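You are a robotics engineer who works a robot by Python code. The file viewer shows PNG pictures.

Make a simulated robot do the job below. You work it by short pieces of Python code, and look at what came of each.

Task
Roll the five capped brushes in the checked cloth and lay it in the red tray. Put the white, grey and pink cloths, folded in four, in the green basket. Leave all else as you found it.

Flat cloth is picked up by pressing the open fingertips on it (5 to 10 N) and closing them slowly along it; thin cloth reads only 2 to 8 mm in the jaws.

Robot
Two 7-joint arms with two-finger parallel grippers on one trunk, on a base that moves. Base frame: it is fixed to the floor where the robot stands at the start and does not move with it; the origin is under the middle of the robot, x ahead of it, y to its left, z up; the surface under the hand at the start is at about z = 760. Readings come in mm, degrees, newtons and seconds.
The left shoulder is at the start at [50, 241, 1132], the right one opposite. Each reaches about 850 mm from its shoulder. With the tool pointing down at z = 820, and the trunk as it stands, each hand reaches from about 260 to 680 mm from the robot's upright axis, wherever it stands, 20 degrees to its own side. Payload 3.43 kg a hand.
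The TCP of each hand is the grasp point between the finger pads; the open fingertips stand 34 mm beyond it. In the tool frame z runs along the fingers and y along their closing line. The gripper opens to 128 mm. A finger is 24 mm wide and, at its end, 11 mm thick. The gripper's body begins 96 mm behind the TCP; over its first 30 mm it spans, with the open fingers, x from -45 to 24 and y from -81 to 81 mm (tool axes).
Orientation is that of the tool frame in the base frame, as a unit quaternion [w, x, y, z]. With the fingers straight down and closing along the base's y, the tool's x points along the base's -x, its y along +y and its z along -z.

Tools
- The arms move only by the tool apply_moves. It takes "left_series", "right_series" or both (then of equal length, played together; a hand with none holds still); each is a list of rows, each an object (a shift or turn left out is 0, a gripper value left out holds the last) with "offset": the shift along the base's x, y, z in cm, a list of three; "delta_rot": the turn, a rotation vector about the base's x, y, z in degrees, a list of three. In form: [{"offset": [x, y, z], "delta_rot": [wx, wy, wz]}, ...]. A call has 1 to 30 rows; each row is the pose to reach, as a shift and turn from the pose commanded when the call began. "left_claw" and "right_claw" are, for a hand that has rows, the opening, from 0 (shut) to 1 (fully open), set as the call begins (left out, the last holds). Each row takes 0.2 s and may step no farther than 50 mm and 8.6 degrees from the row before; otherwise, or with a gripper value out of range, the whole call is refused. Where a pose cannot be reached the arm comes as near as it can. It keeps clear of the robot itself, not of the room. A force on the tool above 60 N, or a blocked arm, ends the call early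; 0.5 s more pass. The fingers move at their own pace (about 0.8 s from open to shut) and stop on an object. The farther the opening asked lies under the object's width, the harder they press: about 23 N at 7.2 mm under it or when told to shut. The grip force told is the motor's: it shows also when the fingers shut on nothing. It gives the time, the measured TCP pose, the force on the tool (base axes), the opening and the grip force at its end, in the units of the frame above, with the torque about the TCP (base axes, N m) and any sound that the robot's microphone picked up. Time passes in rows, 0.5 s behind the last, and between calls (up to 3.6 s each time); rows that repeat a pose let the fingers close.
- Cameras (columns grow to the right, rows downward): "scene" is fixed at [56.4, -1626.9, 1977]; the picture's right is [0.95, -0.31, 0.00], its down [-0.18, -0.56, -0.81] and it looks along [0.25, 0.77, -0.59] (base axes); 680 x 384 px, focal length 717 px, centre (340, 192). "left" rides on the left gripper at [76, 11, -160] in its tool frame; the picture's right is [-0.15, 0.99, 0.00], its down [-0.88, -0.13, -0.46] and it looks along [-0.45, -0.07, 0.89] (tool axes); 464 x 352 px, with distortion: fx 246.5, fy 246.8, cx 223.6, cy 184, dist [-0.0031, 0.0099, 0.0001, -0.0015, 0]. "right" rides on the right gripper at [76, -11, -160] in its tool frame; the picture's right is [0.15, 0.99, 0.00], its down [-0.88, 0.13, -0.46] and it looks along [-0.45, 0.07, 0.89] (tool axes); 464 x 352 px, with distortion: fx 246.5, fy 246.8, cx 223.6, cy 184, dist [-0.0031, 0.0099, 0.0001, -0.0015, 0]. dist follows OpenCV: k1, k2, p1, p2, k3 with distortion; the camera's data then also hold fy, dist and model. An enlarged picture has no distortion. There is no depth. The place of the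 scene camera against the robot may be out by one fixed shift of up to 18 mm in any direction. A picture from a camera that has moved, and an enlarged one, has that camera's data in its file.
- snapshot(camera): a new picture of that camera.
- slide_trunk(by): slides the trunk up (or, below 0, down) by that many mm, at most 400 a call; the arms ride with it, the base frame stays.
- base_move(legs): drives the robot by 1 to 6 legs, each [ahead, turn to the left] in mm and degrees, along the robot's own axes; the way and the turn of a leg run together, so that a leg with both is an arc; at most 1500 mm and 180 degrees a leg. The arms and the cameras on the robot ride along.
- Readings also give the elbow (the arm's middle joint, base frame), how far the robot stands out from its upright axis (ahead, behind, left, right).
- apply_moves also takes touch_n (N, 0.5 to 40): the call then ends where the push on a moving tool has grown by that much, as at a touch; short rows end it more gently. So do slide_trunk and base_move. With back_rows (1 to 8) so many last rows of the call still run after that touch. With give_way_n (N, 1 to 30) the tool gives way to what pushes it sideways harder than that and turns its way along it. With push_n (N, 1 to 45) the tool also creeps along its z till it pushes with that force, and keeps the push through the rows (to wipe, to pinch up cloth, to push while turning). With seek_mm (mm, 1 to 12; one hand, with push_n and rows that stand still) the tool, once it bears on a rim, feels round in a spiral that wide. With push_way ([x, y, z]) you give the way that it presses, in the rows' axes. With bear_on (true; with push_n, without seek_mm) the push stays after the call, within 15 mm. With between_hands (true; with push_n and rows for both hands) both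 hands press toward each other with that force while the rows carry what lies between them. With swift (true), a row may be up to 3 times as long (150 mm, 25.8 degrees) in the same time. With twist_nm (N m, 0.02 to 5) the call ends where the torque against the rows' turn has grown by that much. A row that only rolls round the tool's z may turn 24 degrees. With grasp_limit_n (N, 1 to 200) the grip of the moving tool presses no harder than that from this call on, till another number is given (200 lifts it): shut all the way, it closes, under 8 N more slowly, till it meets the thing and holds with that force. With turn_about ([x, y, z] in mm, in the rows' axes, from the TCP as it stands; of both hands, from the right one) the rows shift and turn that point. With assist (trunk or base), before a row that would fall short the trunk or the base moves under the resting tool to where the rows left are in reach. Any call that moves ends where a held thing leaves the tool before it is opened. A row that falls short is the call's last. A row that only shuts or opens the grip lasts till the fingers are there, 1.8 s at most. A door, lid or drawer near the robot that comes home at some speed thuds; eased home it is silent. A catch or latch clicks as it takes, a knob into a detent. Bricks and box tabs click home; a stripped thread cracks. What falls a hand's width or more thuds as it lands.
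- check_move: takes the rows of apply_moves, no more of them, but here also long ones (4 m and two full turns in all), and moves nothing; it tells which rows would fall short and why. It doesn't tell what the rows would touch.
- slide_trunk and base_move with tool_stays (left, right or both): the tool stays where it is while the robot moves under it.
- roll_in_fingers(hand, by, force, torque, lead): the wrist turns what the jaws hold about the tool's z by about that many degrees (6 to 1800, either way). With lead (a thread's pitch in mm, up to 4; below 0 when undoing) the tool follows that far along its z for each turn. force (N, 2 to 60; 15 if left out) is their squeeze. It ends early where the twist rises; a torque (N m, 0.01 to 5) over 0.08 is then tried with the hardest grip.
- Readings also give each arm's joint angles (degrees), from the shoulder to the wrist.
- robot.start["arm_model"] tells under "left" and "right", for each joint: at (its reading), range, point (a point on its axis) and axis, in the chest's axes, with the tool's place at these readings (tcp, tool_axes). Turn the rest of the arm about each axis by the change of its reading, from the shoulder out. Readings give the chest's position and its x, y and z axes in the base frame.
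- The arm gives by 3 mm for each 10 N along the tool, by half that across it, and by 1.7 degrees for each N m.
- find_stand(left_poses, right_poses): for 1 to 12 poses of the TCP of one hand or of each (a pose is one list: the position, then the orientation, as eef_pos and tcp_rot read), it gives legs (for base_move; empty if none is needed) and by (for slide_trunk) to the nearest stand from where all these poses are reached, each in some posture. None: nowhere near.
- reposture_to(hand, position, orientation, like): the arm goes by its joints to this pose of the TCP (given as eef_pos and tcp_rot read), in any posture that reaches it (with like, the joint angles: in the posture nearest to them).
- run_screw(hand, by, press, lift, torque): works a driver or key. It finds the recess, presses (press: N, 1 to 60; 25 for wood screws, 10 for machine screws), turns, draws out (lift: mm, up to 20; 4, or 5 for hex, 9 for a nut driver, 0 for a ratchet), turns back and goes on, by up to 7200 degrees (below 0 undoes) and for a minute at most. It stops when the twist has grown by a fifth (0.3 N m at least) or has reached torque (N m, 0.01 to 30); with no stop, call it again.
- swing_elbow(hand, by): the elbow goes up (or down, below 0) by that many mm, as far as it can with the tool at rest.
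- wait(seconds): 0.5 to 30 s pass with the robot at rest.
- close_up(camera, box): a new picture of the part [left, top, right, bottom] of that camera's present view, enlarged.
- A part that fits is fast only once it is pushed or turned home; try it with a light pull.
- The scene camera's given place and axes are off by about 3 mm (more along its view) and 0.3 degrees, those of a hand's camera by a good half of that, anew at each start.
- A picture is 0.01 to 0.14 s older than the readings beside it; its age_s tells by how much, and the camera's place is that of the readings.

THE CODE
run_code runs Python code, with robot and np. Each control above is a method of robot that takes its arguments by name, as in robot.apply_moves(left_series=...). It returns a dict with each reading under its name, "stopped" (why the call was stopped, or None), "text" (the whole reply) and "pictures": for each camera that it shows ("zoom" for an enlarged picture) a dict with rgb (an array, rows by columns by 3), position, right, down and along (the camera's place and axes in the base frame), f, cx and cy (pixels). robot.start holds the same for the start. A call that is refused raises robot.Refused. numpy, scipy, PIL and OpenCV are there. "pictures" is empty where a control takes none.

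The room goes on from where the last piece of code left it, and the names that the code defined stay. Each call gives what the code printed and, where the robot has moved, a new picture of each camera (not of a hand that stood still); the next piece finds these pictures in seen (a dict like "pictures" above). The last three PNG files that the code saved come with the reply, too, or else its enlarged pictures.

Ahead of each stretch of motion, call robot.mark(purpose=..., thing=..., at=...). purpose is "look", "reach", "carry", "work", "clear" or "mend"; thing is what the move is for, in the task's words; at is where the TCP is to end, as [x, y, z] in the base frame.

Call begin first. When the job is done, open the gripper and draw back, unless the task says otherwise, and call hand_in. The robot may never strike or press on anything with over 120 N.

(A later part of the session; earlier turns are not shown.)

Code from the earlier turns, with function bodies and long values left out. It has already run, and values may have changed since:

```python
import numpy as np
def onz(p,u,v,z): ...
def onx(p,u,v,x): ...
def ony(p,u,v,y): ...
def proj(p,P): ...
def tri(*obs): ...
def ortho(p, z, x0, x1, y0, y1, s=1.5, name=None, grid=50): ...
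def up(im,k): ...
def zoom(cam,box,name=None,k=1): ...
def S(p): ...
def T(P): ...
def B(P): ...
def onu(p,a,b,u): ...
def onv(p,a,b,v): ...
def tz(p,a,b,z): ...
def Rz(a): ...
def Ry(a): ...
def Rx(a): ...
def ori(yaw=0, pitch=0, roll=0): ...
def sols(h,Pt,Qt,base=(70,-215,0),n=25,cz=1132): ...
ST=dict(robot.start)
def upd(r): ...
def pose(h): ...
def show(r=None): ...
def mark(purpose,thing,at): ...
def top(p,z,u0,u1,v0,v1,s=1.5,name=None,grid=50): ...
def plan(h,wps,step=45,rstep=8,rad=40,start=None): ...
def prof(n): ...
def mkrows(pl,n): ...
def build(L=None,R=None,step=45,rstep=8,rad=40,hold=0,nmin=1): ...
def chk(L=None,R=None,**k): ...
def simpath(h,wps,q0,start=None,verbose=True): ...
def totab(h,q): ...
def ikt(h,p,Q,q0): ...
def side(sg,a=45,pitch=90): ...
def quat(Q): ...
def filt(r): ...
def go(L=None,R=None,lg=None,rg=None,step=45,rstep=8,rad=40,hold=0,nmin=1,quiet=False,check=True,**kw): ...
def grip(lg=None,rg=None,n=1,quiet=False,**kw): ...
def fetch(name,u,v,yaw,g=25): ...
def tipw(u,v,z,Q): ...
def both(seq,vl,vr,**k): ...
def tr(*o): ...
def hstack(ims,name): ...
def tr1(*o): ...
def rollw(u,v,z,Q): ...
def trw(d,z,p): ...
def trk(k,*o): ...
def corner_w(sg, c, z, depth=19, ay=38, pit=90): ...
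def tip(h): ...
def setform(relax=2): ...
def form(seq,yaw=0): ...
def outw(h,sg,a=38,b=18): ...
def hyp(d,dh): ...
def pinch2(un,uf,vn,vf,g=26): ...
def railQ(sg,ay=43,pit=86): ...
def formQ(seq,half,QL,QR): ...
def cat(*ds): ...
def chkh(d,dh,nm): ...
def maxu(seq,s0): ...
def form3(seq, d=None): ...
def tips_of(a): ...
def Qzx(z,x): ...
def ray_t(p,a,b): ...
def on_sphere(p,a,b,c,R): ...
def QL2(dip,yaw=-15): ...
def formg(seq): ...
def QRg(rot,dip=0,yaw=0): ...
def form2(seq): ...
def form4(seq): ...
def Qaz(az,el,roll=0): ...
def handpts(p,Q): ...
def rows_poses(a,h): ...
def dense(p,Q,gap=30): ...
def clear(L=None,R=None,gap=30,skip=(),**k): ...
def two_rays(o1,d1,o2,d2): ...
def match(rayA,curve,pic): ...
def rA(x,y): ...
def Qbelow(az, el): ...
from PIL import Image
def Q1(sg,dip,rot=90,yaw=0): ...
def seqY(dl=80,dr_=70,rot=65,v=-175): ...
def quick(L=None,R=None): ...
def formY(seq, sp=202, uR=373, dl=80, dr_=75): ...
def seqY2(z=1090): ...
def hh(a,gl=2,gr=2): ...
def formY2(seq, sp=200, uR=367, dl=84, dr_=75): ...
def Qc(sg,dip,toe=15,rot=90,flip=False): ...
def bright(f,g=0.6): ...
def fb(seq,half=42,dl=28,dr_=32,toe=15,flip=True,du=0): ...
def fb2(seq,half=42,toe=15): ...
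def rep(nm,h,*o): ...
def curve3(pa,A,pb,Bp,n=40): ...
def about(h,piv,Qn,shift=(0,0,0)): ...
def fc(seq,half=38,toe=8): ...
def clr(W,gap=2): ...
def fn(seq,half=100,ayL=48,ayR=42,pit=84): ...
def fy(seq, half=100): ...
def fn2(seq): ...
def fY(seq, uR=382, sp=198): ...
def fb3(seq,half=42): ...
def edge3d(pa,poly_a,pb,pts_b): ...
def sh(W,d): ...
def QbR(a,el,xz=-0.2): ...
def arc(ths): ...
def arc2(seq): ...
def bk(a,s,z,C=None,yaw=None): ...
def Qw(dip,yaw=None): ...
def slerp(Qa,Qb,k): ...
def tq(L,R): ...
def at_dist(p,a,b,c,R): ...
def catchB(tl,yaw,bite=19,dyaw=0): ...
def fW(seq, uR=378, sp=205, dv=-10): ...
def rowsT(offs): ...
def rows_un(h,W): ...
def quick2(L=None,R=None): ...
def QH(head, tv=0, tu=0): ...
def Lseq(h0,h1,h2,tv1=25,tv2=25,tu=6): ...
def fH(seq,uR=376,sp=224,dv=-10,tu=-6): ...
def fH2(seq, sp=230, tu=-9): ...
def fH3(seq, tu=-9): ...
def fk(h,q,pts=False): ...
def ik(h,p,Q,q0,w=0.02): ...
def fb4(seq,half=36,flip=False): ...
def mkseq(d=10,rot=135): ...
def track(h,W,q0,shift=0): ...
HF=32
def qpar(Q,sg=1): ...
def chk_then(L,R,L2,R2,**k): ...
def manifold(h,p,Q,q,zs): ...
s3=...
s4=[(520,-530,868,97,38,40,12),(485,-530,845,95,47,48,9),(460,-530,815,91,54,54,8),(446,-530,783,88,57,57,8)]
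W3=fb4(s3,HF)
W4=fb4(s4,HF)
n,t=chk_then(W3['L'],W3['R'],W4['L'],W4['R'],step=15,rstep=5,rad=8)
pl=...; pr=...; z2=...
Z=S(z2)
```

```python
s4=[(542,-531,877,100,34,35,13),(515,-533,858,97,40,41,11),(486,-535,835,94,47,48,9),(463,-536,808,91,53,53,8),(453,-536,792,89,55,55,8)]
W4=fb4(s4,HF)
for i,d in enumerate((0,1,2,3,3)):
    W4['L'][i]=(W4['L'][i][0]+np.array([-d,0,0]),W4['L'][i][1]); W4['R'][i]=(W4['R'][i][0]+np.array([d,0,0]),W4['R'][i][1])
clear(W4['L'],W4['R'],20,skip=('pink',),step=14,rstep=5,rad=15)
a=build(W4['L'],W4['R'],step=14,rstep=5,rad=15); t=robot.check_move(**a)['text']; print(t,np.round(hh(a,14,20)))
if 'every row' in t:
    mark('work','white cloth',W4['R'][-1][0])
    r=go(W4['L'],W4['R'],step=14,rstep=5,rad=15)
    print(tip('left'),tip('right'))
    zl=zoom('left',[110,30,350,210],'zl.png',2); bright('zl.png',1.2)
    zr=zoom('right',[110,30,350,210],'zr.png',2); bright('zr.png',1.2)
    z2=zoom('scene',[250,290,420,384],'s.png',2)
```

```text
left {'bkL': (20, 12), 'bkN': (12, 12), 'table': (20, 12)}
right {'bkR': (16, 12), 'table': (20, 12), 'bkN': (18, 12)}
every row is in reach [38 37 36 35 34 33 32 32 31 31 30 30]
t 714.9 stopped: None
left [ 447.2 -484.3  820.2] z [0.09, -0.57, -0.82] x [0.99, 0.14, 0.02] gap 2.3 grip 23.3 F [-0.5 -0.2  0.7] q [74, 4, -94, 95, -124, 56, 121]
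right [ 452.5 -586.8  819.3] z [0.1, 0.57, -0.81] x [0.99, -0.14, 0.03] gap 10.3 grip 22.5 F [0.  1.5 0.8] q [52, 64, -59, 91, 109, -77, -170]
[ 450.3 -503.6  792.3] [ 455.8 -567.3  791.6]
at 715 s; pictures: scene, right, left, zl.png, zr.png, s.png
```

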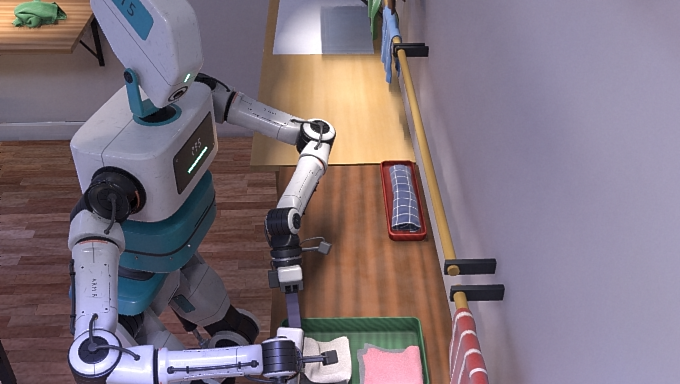

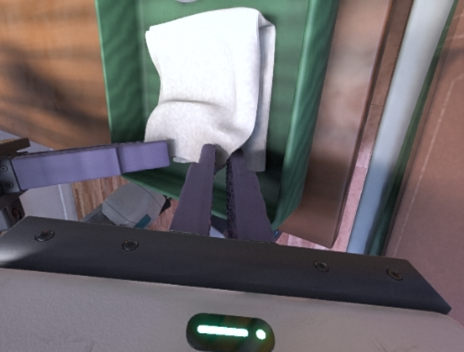

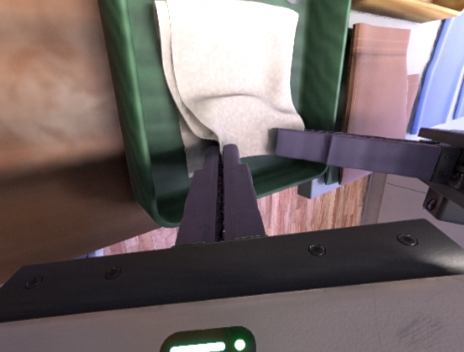

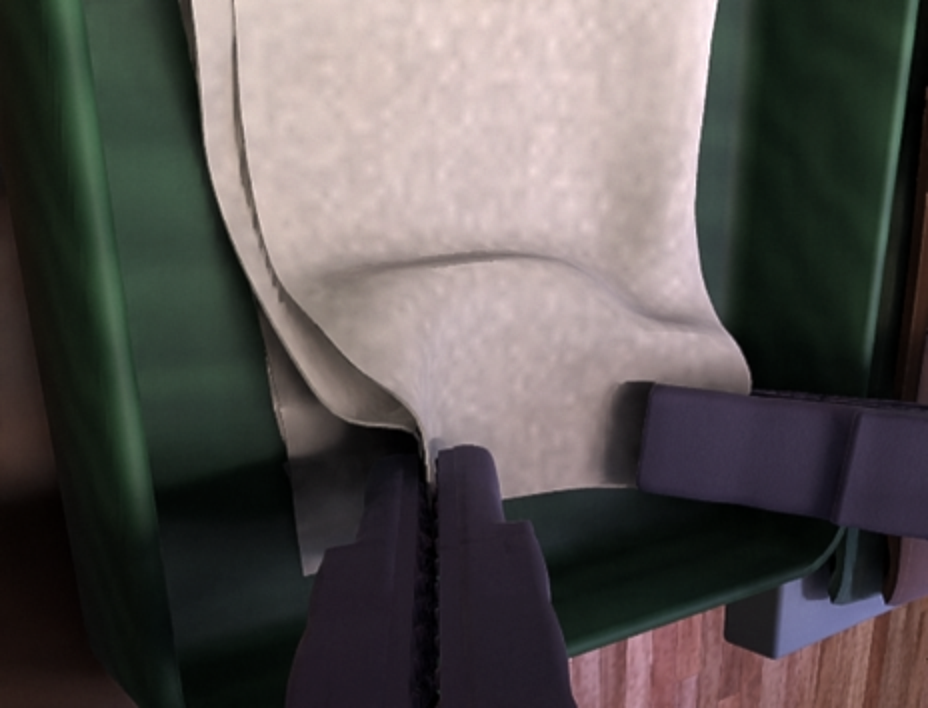

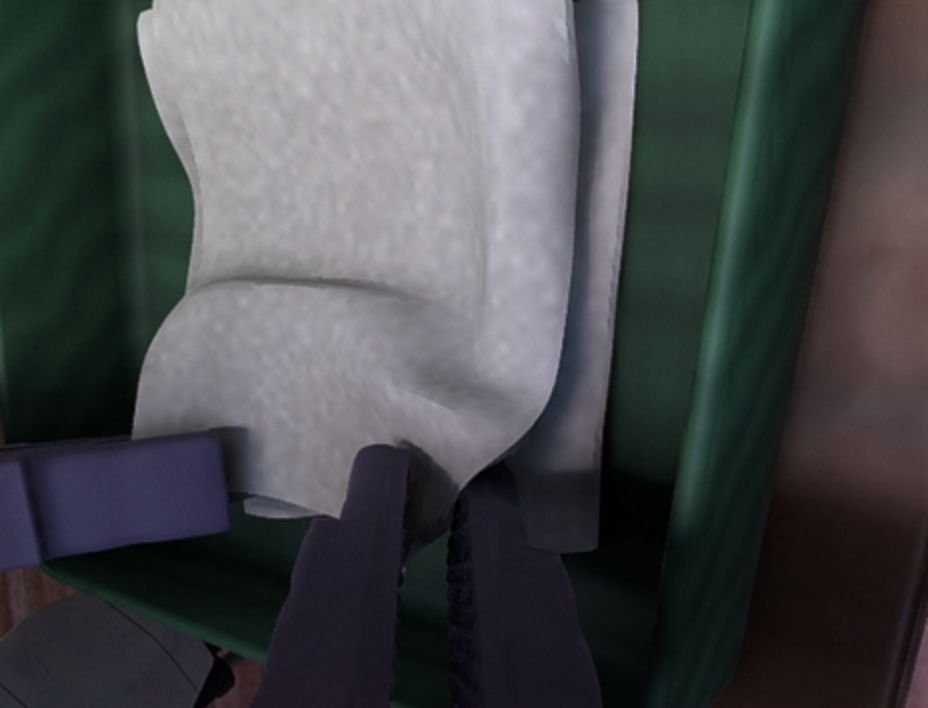

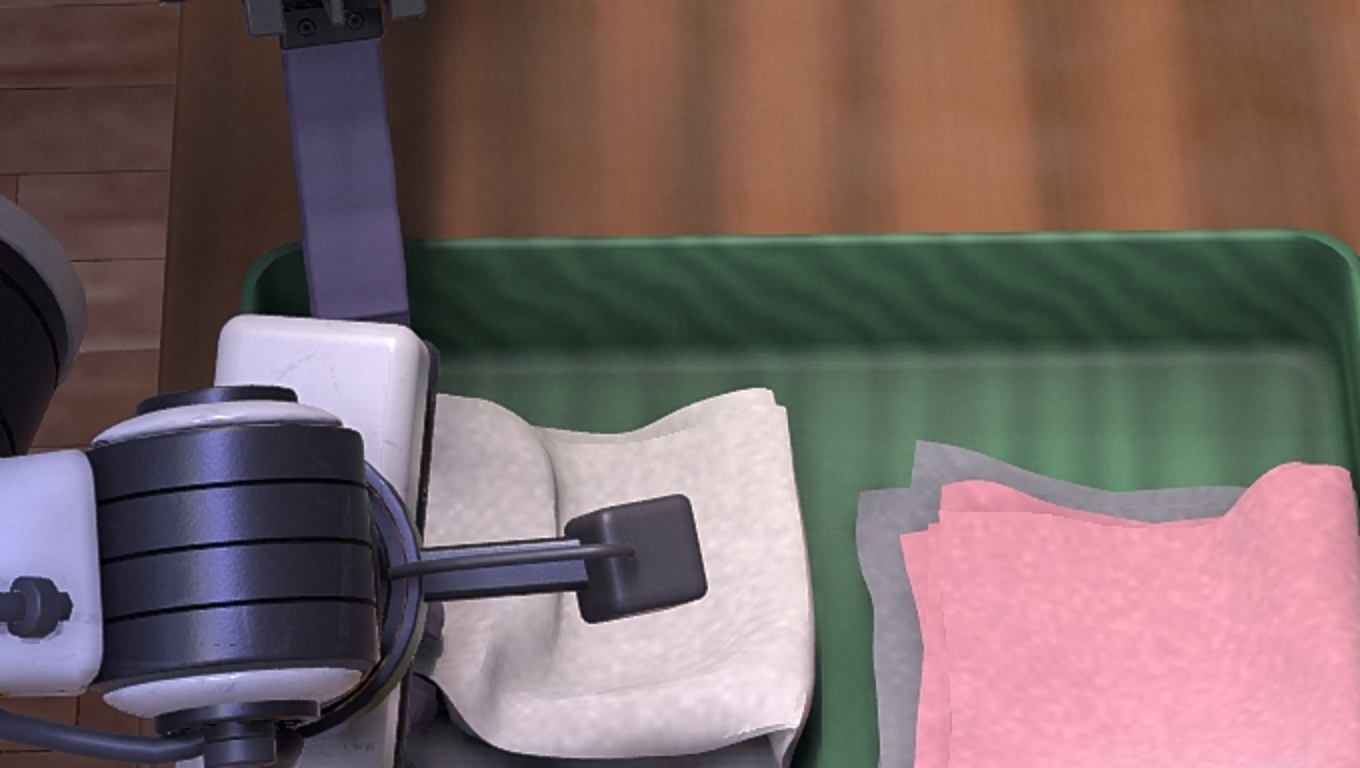

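```python
Z=S(z2)
for px in [(770,390),(787,410),(800,520),(812,650),(795,730),(545,430),(557,500),(650,432),(620,757),(500,745)]: print('S',px,np.round(tz(Z,px[0]/2,px[1]/2,770)))
pl=robot.snapshot(camera='left')['pictures']['left']; pr=robot.snapshot(camera='right')['pictures']['right']
print('left edge of top layer')
for o in edge3d(zl,[(236,20),(243,160),(270,270),(310,325),(350,365),(400,398),(425,430)],zr,[(152,20),(185,130),(198,200),(190,280),(160,325),(140,380),(132,435)]): print(o)
print('scene-left')
for o in edge3d(zl,[(236,20),(243,160),(270,270),(310,325),(350,365),(400,398),(425,430)],Z,[(770,390),(700,405),(640,432),(545,428),(515,410),(480,398),(438,393)]): print(o)
print('right edge')
for o in edge3d(zr,[(575,30),(580,130),(570,290),(555,380),(530,430),(480,470),(460,490)],Z,[(795,725),(700,742),(600,758),(510,750),(470,725),(440,685),(415,672)]): print(o)
print('lower corners',np.round(tz(zl,303/2,575/2,766)),np.round(tz(zr,597/2,549/2,775)), np.round(tz(zl,280/2,405/2,764)))
print('upper end',tr((zl,640,487),(zr,340,519)),tr((zl,505,497),(zr,245,510)))
```

```text
S (770, 390) [ 556. -460.  770.]
S (787, 410) [ 561. -468.  770.]
S (800, 520) [ 562. -508.  770.]
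S (812, 650) [ 564. -553.  770.]
S (795, 730) [ 558. -579.  770.]
S (545, 430) [ 493. -473.  770.]
S (557, 500) [ 496. -498.  770.]
S (650, 432) [ 522. -475.  770.]
S (620, 757) [ 512. -586.  770.]
S (500, 745) [ 480. -581.  770.]
left edge of top layer
([548.8, -471.8, 784.0], np.float64(12.3))
([532.1, -473.2, 777.6], np.float64(0.0))
([516.0, -474.3, 775.2], np.float64(0.0))
([496.7, -477.2, 781.6], np.float64(0.0))
([486.3, -480.2, 794.6], np.float64(0.0))
([474.9, -488.0, 808.0], np.float64(0.0))
([467.7, -489.1, 811.0], np.float64(10.8))
scene-left
([549.5, -472.1, 781.3], np.float64(12.7))
([536.3, -473.0, 778.7], np.float64(0.1))
([519.5, -475.6, 771.2], np.float64(0.1))
([493.4, -480.4, 779.2], np.float64(0.1))
([485.3, -483.2, 789.8], np.float64(0.0))
([476.0, -489.8, 802.2], np.float64(0.0))
([468.2, -491.5, 805.4], np.float64(7.2))
right edge
([556.1, -564.8, 751.5], np.float64(6.5))
([532.9, -576.1, 762.6], np.float64(0.0))
([506.5, -571.4, 751.4], np.float64(0.1))
([482.8, -573.8, 758.6], np.float64(0.1))
([472.5, -575.9, 771.9], np.float64(0.1))
([465.0, -571.8, 783.1], np.float64(0.0))
([458.2, -564.0, 779.3], np.float64(0.0))
lower corners [ 434. -481.  766.] [ 449. -596.  775.] [ 473. -481.  764.]
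upper end (array([ 451.3, -549.1,  806.1]), [1.4, 1.4]) (array([ 449.7, -515.6,  800.3]), [3.1, 3.1])
at 715 s; pictures: none, as the robot has not moved
```

```python
QLe=Qc(1,49,3,91); QRe=Qc(-1,50,4,93)
L5=[tipw(441,-503,781,QLe)]; R5=[tipw(444,-569,783,QRe)]
def back(w,d,dz=0): return (w[0]-d*w[1][:,2]+np.array([0,0,dz]),w[1])
L6=[back(L5[0],20),back(L5[0],42),back(L5[0],80,20)]; R6=[back(R5[0],20),back(R5[0],42),back(R5[0],80,20)]
clear(L5+L6,R5+R6,20,skip=('pink',),step=8,rstep=5,rad=3)
a=build(L5+L6,R5+R6,step=10,rstep=5,rad=3); print(robot.check_move(**a)['text'],np.round(hh(a,14,20)))
print(track('right',R5+R6,ST['right_joint angles']))
```

```text
left {'table': (10, 2), 'bkL': (4, 6), 'bkN': (7, 9)}
right {'table': (11, 2), 'bkR': (2, 5), 'bkN': (10, 4)}
right hand would fall short: row 5, 7 (row 5: joint 7 at its end (1 is at the shoulder); short by 10.0 mm and 1.0 degrees; another posture of the arm reaches the last pose; with assist the robot looks for a place from which the rows are in reach) [ 31  36  48  60  72  85  95 103 111 120 128 135 139]
[([33, 48, -24, 83, 94, -100, -172], 1.9), ([32, 46, -18, 82, 91, -106, -172], 2.1), ([34, 46, -15, 81, 90, -109, -172], 2.9), ([41, 48, -16, 77, 93, -115, -172], 0.0)]
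at 715 s; pictures: scene
```

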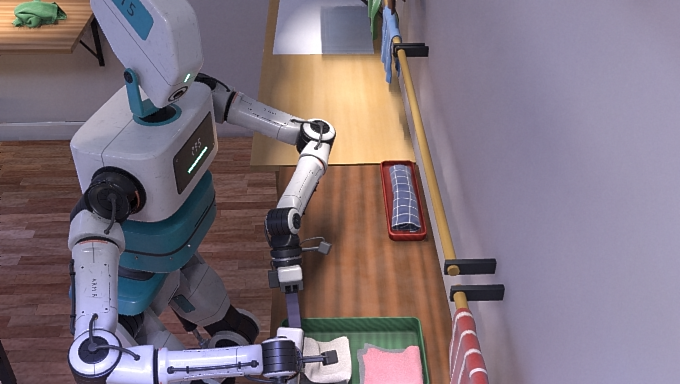

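```python
QLe=Qc(1,55,4,90); QRe=Qc(-1,57,7,90)
L5=[tipw(442,-503,781,QLe)]; R5=[tipw(445,-568,783,QRe)]
L6=[back(L5[0],18),back(L5[0],36,2),(back(L5[0],50,45)[0]+[8,0,0],QLe)]; R6=[back(R5[0],16),back(R5[0],30,2),(back(R5[0],38,55)[0]+[8,0,0],Qc(-1,62,7,90))]
clear(L5+L6,R5+R6,19,skip=('pink',),step=8,rstep=5,rad=3)
a=build(L5+L6,R5+R6,step=10,rstep=5,rad=3); print(robot.check_move(**a)['text'],np.round(hh(a,14,20)))
print(track('right',R5+R6,ST['right_joint angles']))
```

```text
left {'table': (11, 2), 'bkL': (10, 5), 'bkN': (7, 4)}
right {'table': (13, 2), 'bkR': (10, 4), 'bkN': (8, 3)}
every row is in reach [30 35 46 56 65 69 72 74 76 78 80 81]
[([52, 64, -60, 93, 107, -77, -169], 0.0), ([53, 65, -60, 92, 108, -79, -169], 0.0), ([55, 66, -59, 92, 109, -81, -169], 0.0), ([63, 65, -58, 94, 106, -90, -161], 0.0)]
at 715 s; pictures: scene
```

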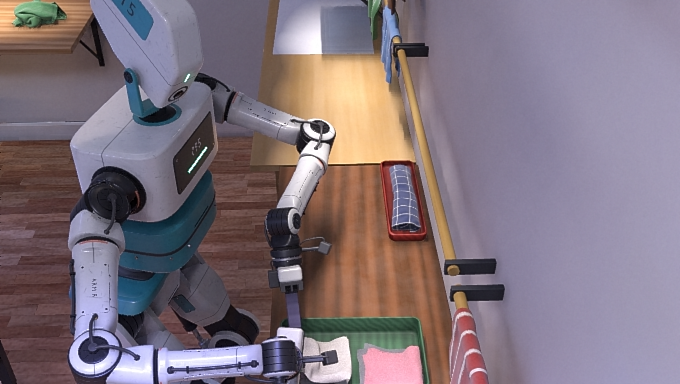

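```python
mark('work','white cloth',R5[0][0])
r=go(L5,R5,step=7,rstep=4)
print(tip('left'),tip('right'))
zl=zoom('left',[110,30,350,210],'zl.png',2); bright('zl.png',1.2)
zr=zoom('right',[110,30,350,210],'zr.png',2); bright('zr.png',1.2)
```

```text
t 715.7 stopped: None
left [ 440.1 -483.9  808.7] z [0.04, -0.58, -0.82] x [1.0, 0.07, 0.0] gap 2.3 grip 23.3 F [ 0.7 -0.4  0.7] q [73, 5, -95, 95, -122, 53, 116]
right [ 442.9 -587.1  811.7] z [0.06, 0.54, -0.84] x [0.99, -0.12, -0.0] gap 10.3 grip 23.1 F [0.4 1.1 0.1] q [52, 64, -60, 92, 106, -78, -169]
[ 441.5 -503.5  781. ] [ 445.  -568.7  783.2]
at 716 s; pictures: scene, right, left, zl.png, zr.png
```

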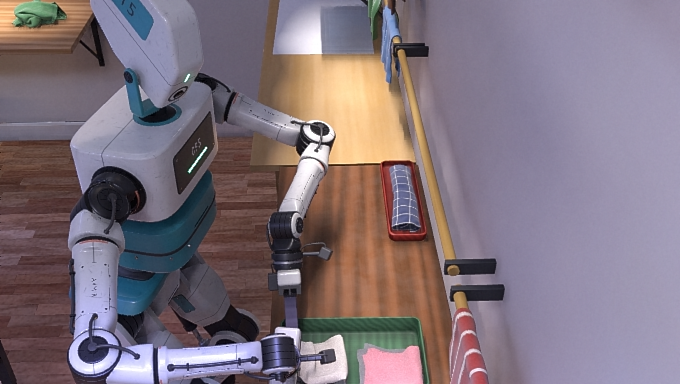

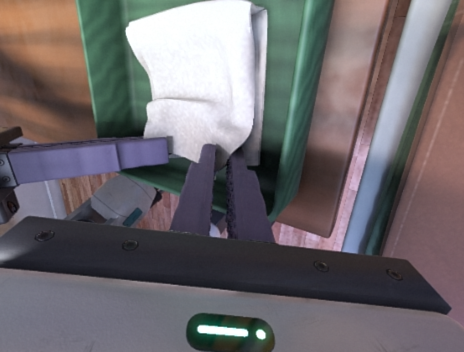

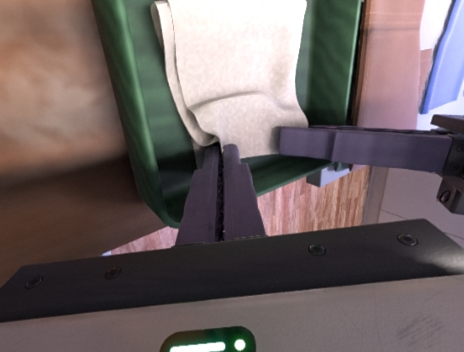

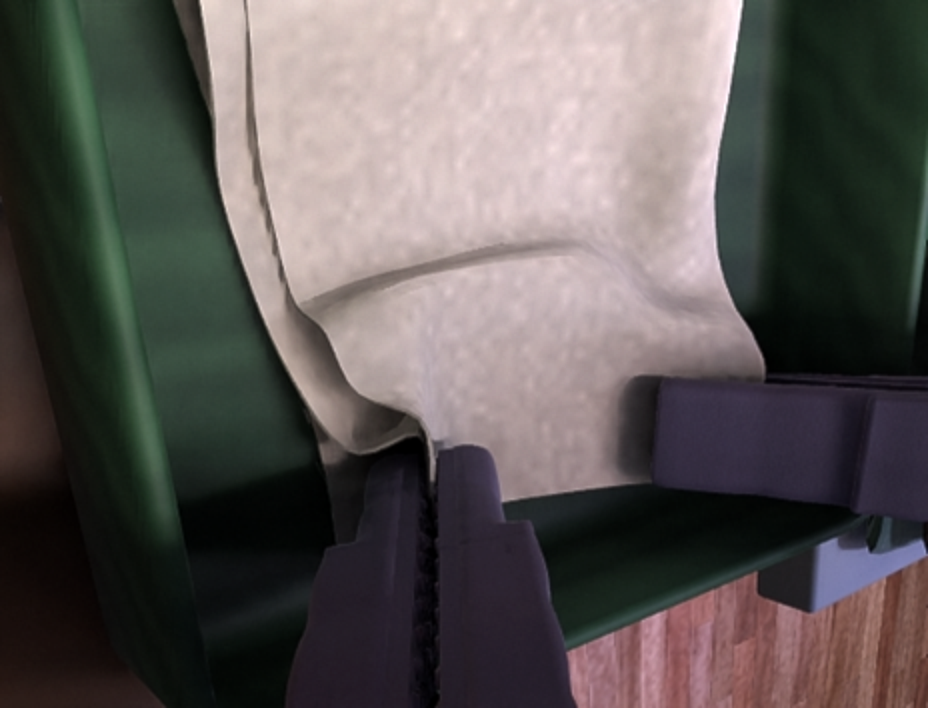

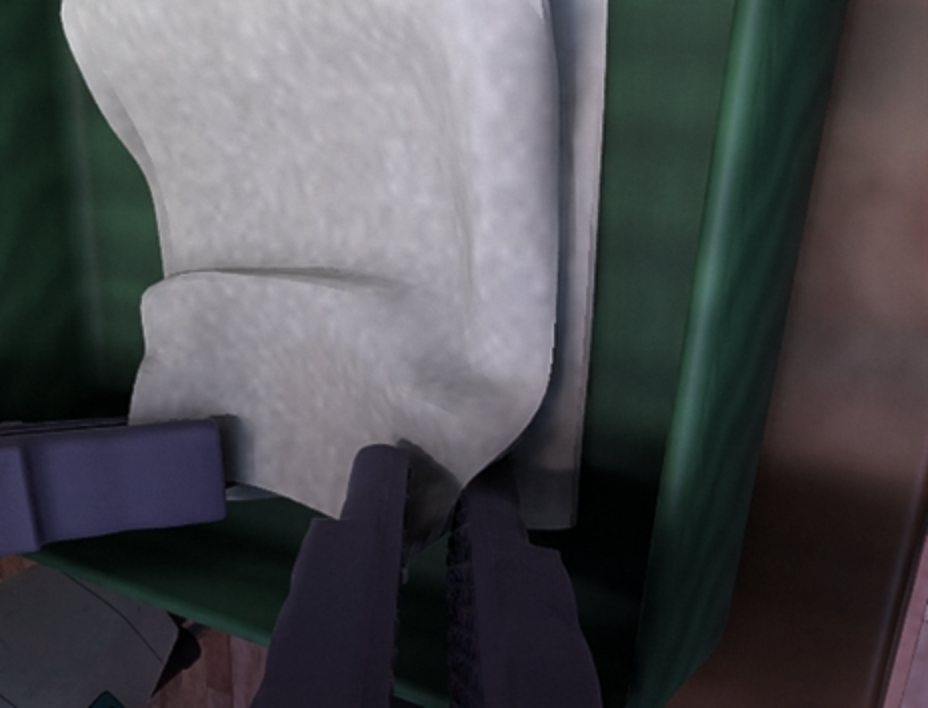

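```python
z2=zoom('scene',[250,290,420,384],'s.png',2); Z=S(z2)
print('lower right corner',np.round(tz(zr,575/2,527/2,775)))
for o in edge3d(zl,[(248,20),(258,160),(285,280),(305,305),(330,345),(350,385),(400,410),(425,430)],zr,[(65,20),(110,110),(150,185),(163,275),(142,295),(143,355),(130,420)]): print(o)
print('ridge')
for o in edge3d(zl,[(320,305),(400,278),(480,258),(570,252),(620,280),(680,320)],zr,[(145,290),(200,275),(300,280),(370,295),(420,340),(480,390)]): print(o)
```

```text
lower right corner [ 445. -596.  775.]
([536.0, -469.5, 791.5], np.float64(7.0))
([522.4, -471.9, 783.6], np.float64(0.1))
([506.6, -475.2, 776.0], np.float64(0.0))
([486.1, -479.8, 778.0], np.float64(0.1))
([481.6, -479.2, 784.7], np.float64(0.0))
([469.0, -487.4, 792.9], np.float64(0.0))
([460.1, -490.1, 799.2], np.float64(10.6))
ridge
([488.4, -520.1, 819.5], np.float64(0.0))
([490.9, -523.2, 807.8], np.float64(0.0))
([485.6, -502.7, 752.7], np.float64(0.0))
([487.6, -546.7, 782.0], np.float64(0.0))
([479.9, -560.3, 782.7], np.float64(0.0))
([471.5, -574.9, 782.0], np.float64(0.0))
at 716 s; pictures: s.png
```

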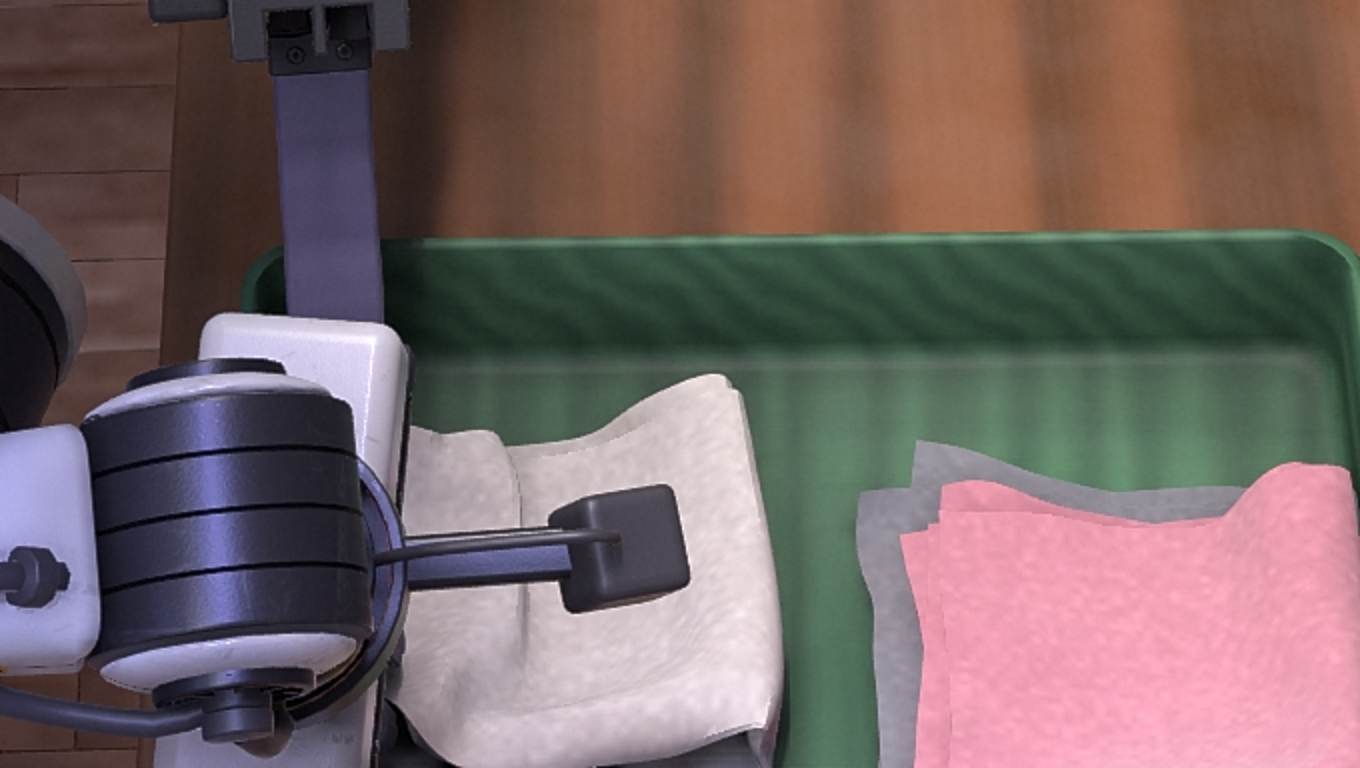

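```python
mark('clear','white cloth',R6[-1][0])
r=grip(14,19,n=3)
zl=zoom('left',[110,30,350,210],'zl0.png',2); bright('zl0.png',1.2)
r=go(L6[:2],R6[:2],step=9,rstep=4,rad=5)
print(tip('left'),tip('right'))
zl=zoom('left',[110,30,350,210],'zl.png',2); bright('zl.png',1.2)
zr=zoom('right',[110,30,350,210],'zr.png',2); bright('zr.png',1.2)
```

```text
t 716.7 stopped: None
left [ 439.9 -483.8  808.7] z [0.04, -0.58, -0.82] x [1.0, 0.07, 0.0] gap 14.1 grip 0.1 F [ 0.6 -0.2  0.5] q [73, 5, -95, 95, -122, 53, 116]
right [ 442.9 -587.1  811.8] z [0.06, 0.54, -0.84] x [0.99, -0.12, -0.0] gap 19.4 grip 0.1 F [ 0.4  0.9 -0.1] q [52, 64, -60, 92, 106, -78, -169]
t 718.4 stopped: None
left [ 439.4 -463.2  840.6] z [0.04, -0.57, -0.82] x [1.0, 0.07, 0.0] gap 14.1 grip 0.0 F [-0.9 -1.   0.1] q [77, 8, -93, 101, -119, 56, 118]
right [ 440.4 -602.8  839. ] z [0.06, 0.54, -0.84] x [0.99, -0.12, -0.0] gap 19.4 grip 0.1 F [ 0.1  1.2 -1.6] q [54, 66, -58, 92, 108, -82, -169]
[ 440.8 -482.5  812.7] [ 442.5 -584.4  810.5]
at 718 s; pictures: scene, right, left, zl0.png, zl.png, zr.png
```

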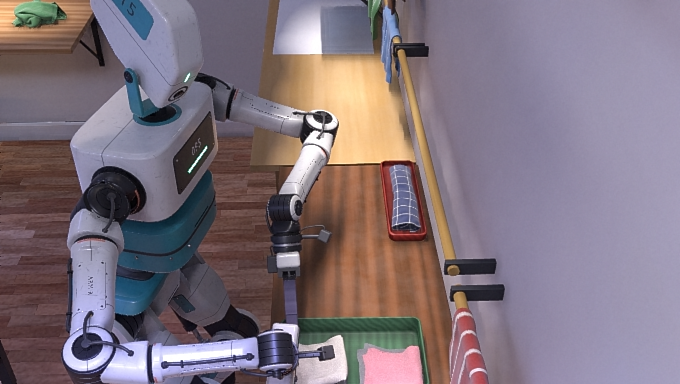

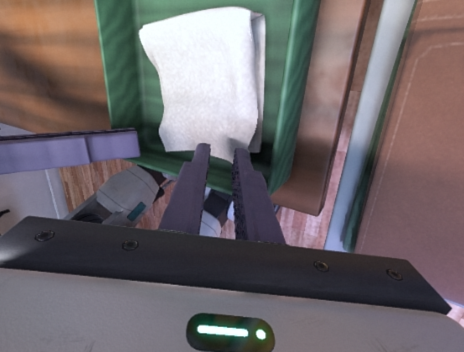

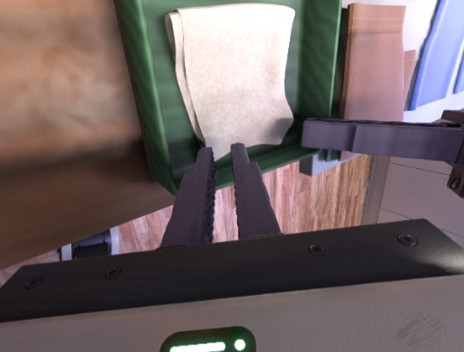

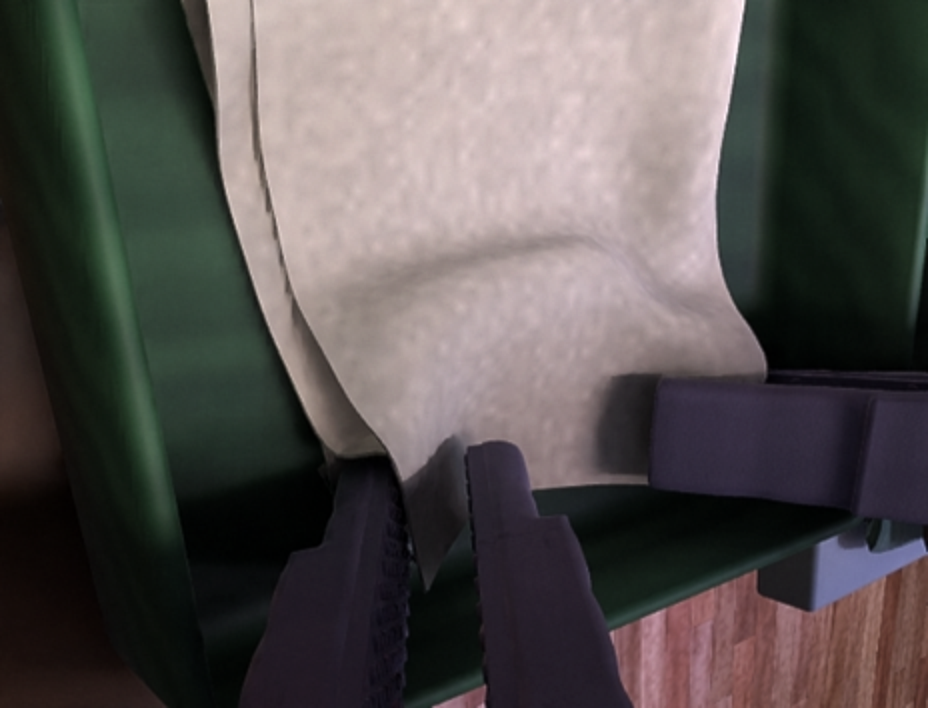

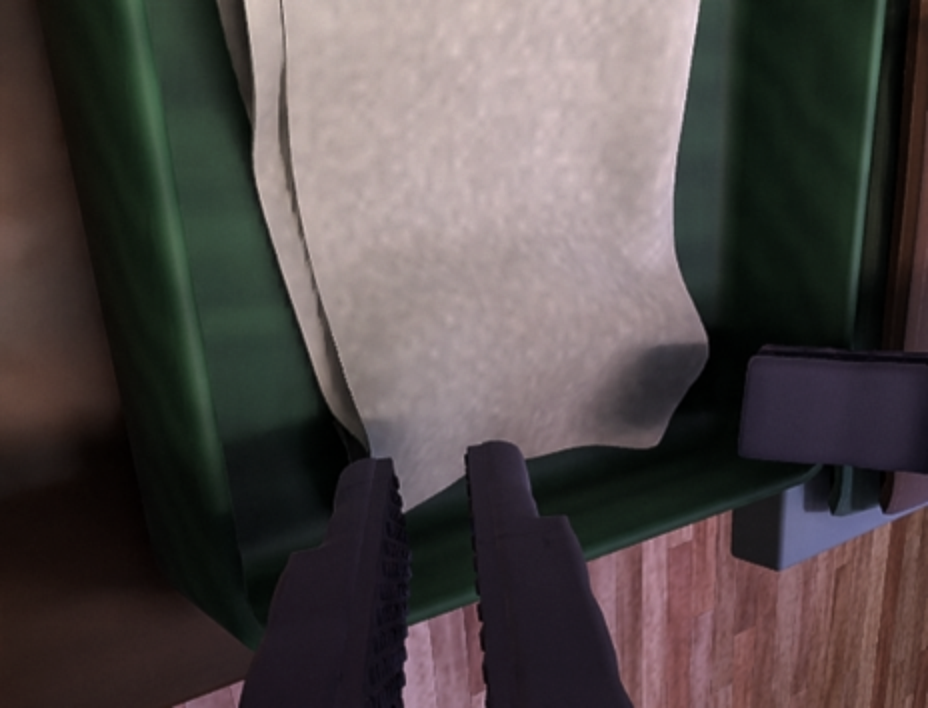

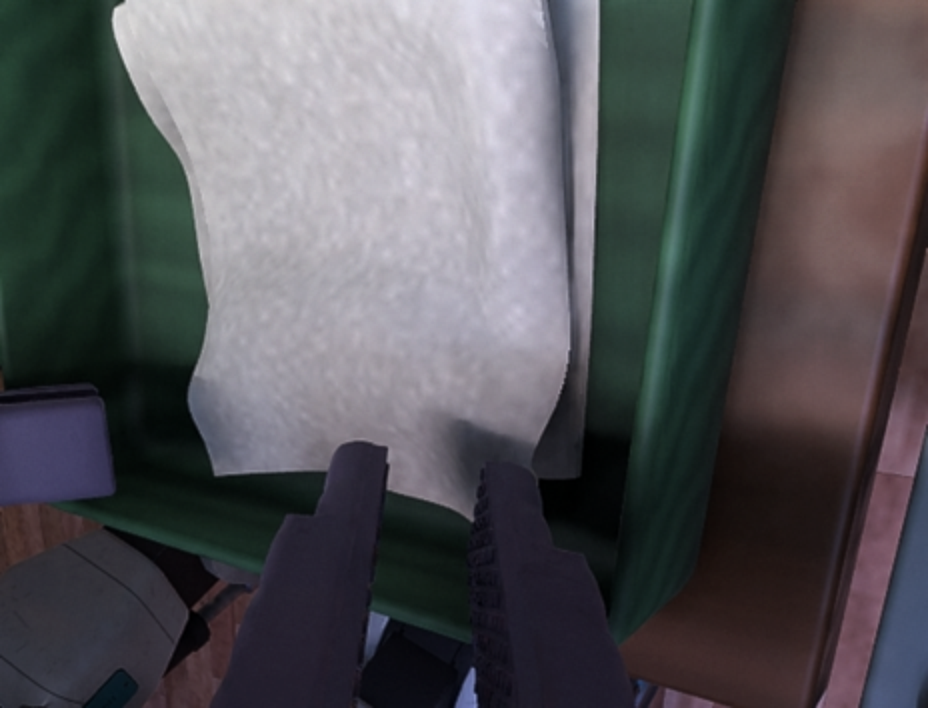

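```python
L7=[tipw(443,-476,850,QLe),tipw(440,-440,920,Qc(1,60,8,88))]; R7=[tipw(446,-587,850,Qc(-1,60,7,90)),tipw(440,-590,925,Qc(-1,66,8,88))]
clear(L7,R7,60,skip=('pink',),step=25,rad=15)
a=build(L7,R7,step=25,rad=15); t=robot.check_move(**a)['text']; print(t,np.round(hh(a,60,60)))
if 'every row' in t:
    mark('clear','white cloth',R7[-1][0])
    r=go(L7,R7,step=25,rad=15)
    zl=zoom('left',[130,0,370,180],'zl.png',2); bright('zl.png',1.3)
    zr=zoom('right',[100,0,340,180],'zr.png',2); bright('zr.png',1.3)
    z2=zoom('scene',[265,290,435,384],'s.png',2)
```

```text
left {'table': (42, 1), 'bkL': (4, 1), 'bkN': (7, 1)}
right {'table': (42, 1), 'bkR': (5, 1), 'bkN': (7, 1)}
every row is in reach [35 41 51 61 70 74]
t 720.1 stopped: None
left [ 436.5 -422.3  949.3] z [0.1, -0.5, -0.86] x [0.99, 0.14, 0.03] gap 14.1 grip 0.0 F [ 0.2 -1.2  0.1] q [90, 11, -84, 110, -106, 71, 124]
right [ 437.2 -603.7  955.9] z [0.1, 0.41, -0.91] x [0.99, -0.14, 0.04] gap 19.4 grip 0.2 F [-2.3  2.6 -3. ] q [67, 67, -52, 101, 106, -95, -153]
at 720 s; pictures: scene, right, left, zl.png, zr.png, s.png
```

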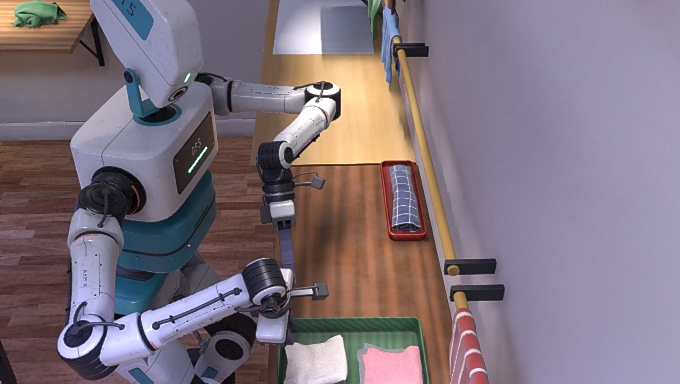

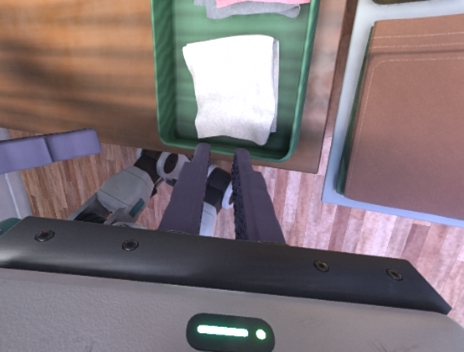

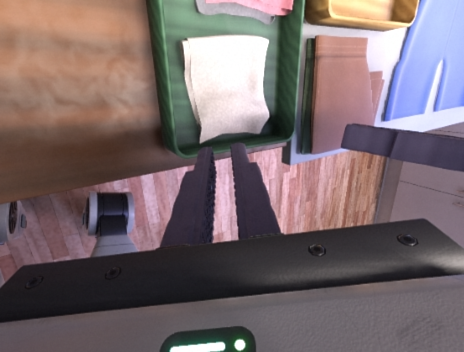

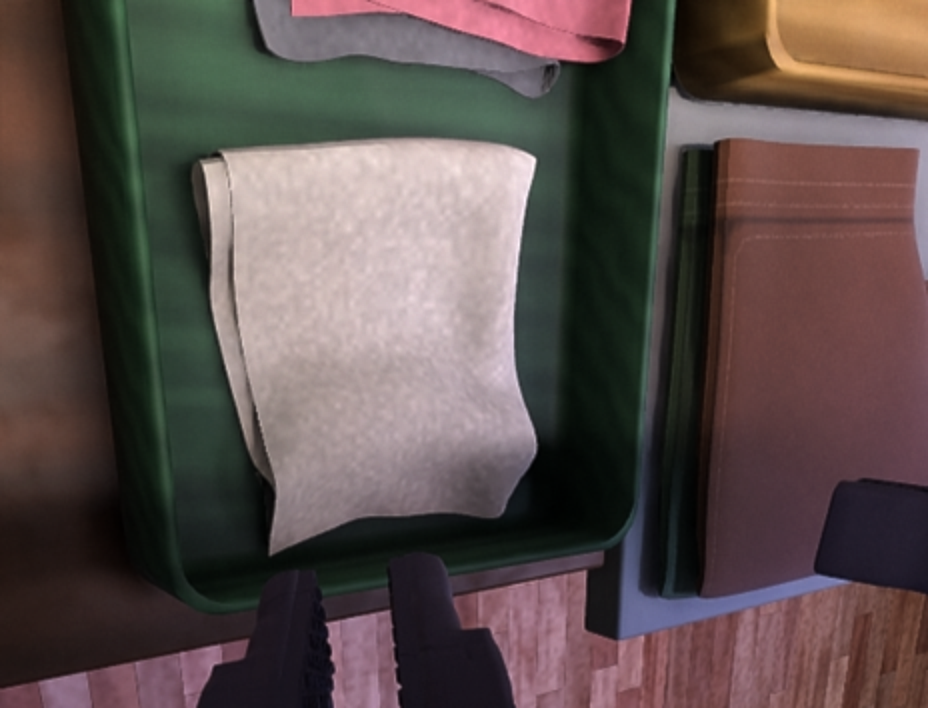

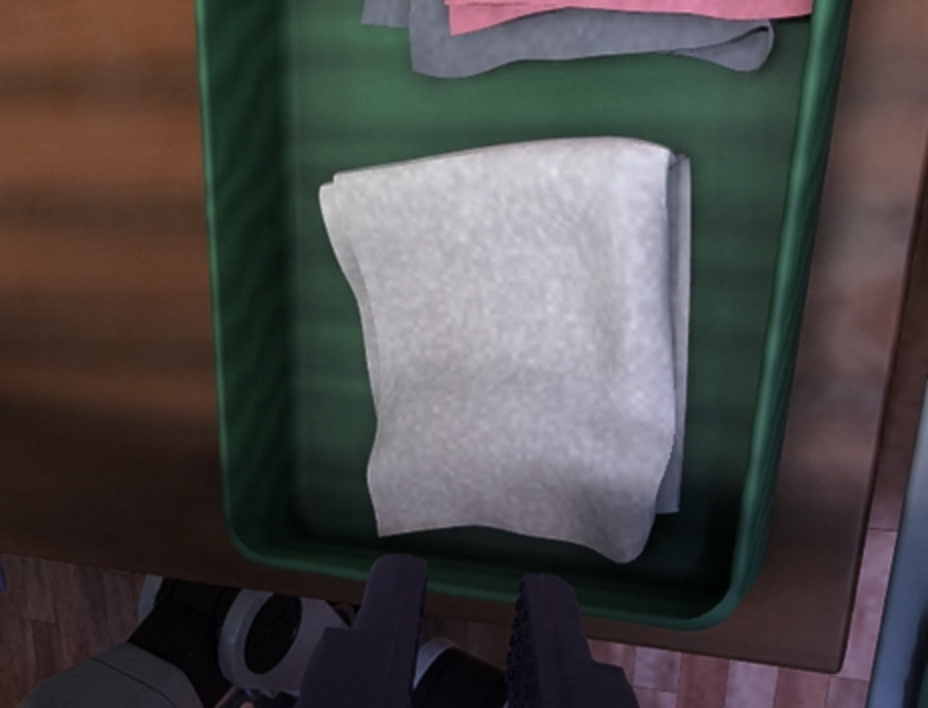

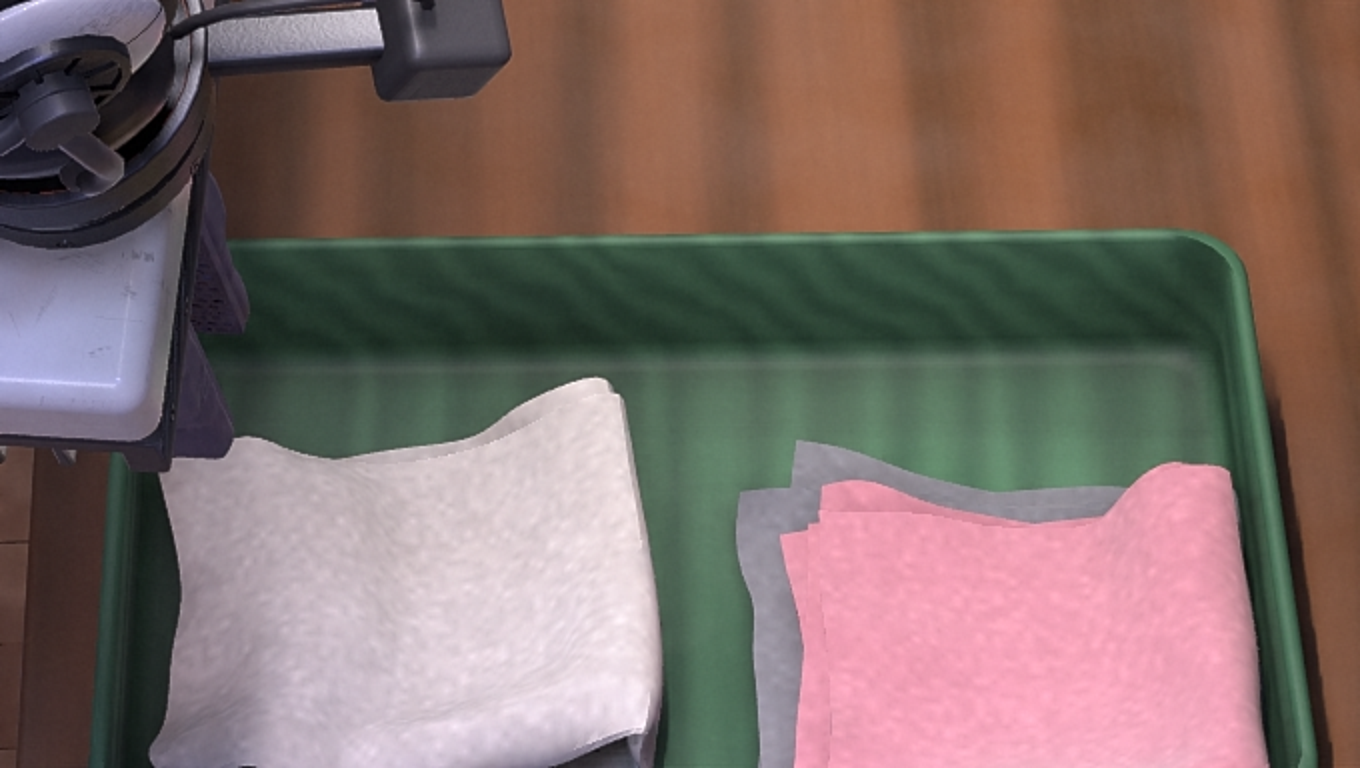

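```python
Z=S(z2)
for n,o in [('top near-left',((zl,270,554),(zr,380,536))),('top near-right',((zl,503,516),(zr,628,562))),('top near-right s',((Z,150,755),(zr,628,562))),('fold left',((zl,219,152),(zr,335,177))),('fold left s',((zl,219,152),(Z,613,392))),('fold left2',((zl,201,161),(zr,321,187))),('fold right',((zl,536,158),(zr,670,152))),('fold right s',((Z,645,730),(zr,670,152)))]:
    print(n,[np.round(x) for x in tr(*o)])
print('lower right',np.round(tz(zr,678/2,512/2,772)),np.round(tz(zr,690/2,158/2,768)))
za=zoom('left',[178,100,222,146],'za.png',2); bright('za.png',0.7)
zb=zoom('left',[168,25,218,75],'zb.png',2); bright('zb.png',1.2)
zc=zoom('right',[240,25,300,150],'zc.png',2); bright('zc.png',1.2)
```

```text
top near-left [array([ 424., -481.,  777.]), array([1., 1.])]
top near-right [array([ 426., -584.,  781.]), array([1., 1.])]
top near-right s [array([ 421., -579.,  765.]), array([1., 1.])]
fold left [array([ 550., -469.,  788.]), array([2., 2.])]
fold left s [array([ 549., -472.,  783.]), array([4., 4.])]
fold left2 [array([ 547., -464.,  788.]), array([2., 2.])]
fold right [array([ 552., -588.,  792.]), array([2., 2.])]
fold right s [array([ 551., -585.,  778.]), array([2., 2.])]
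lower right [ 443. -598.  772.] [ 553. -588.  768.]
at 720 s; pictures: za.png, zb.png, zc.png
```

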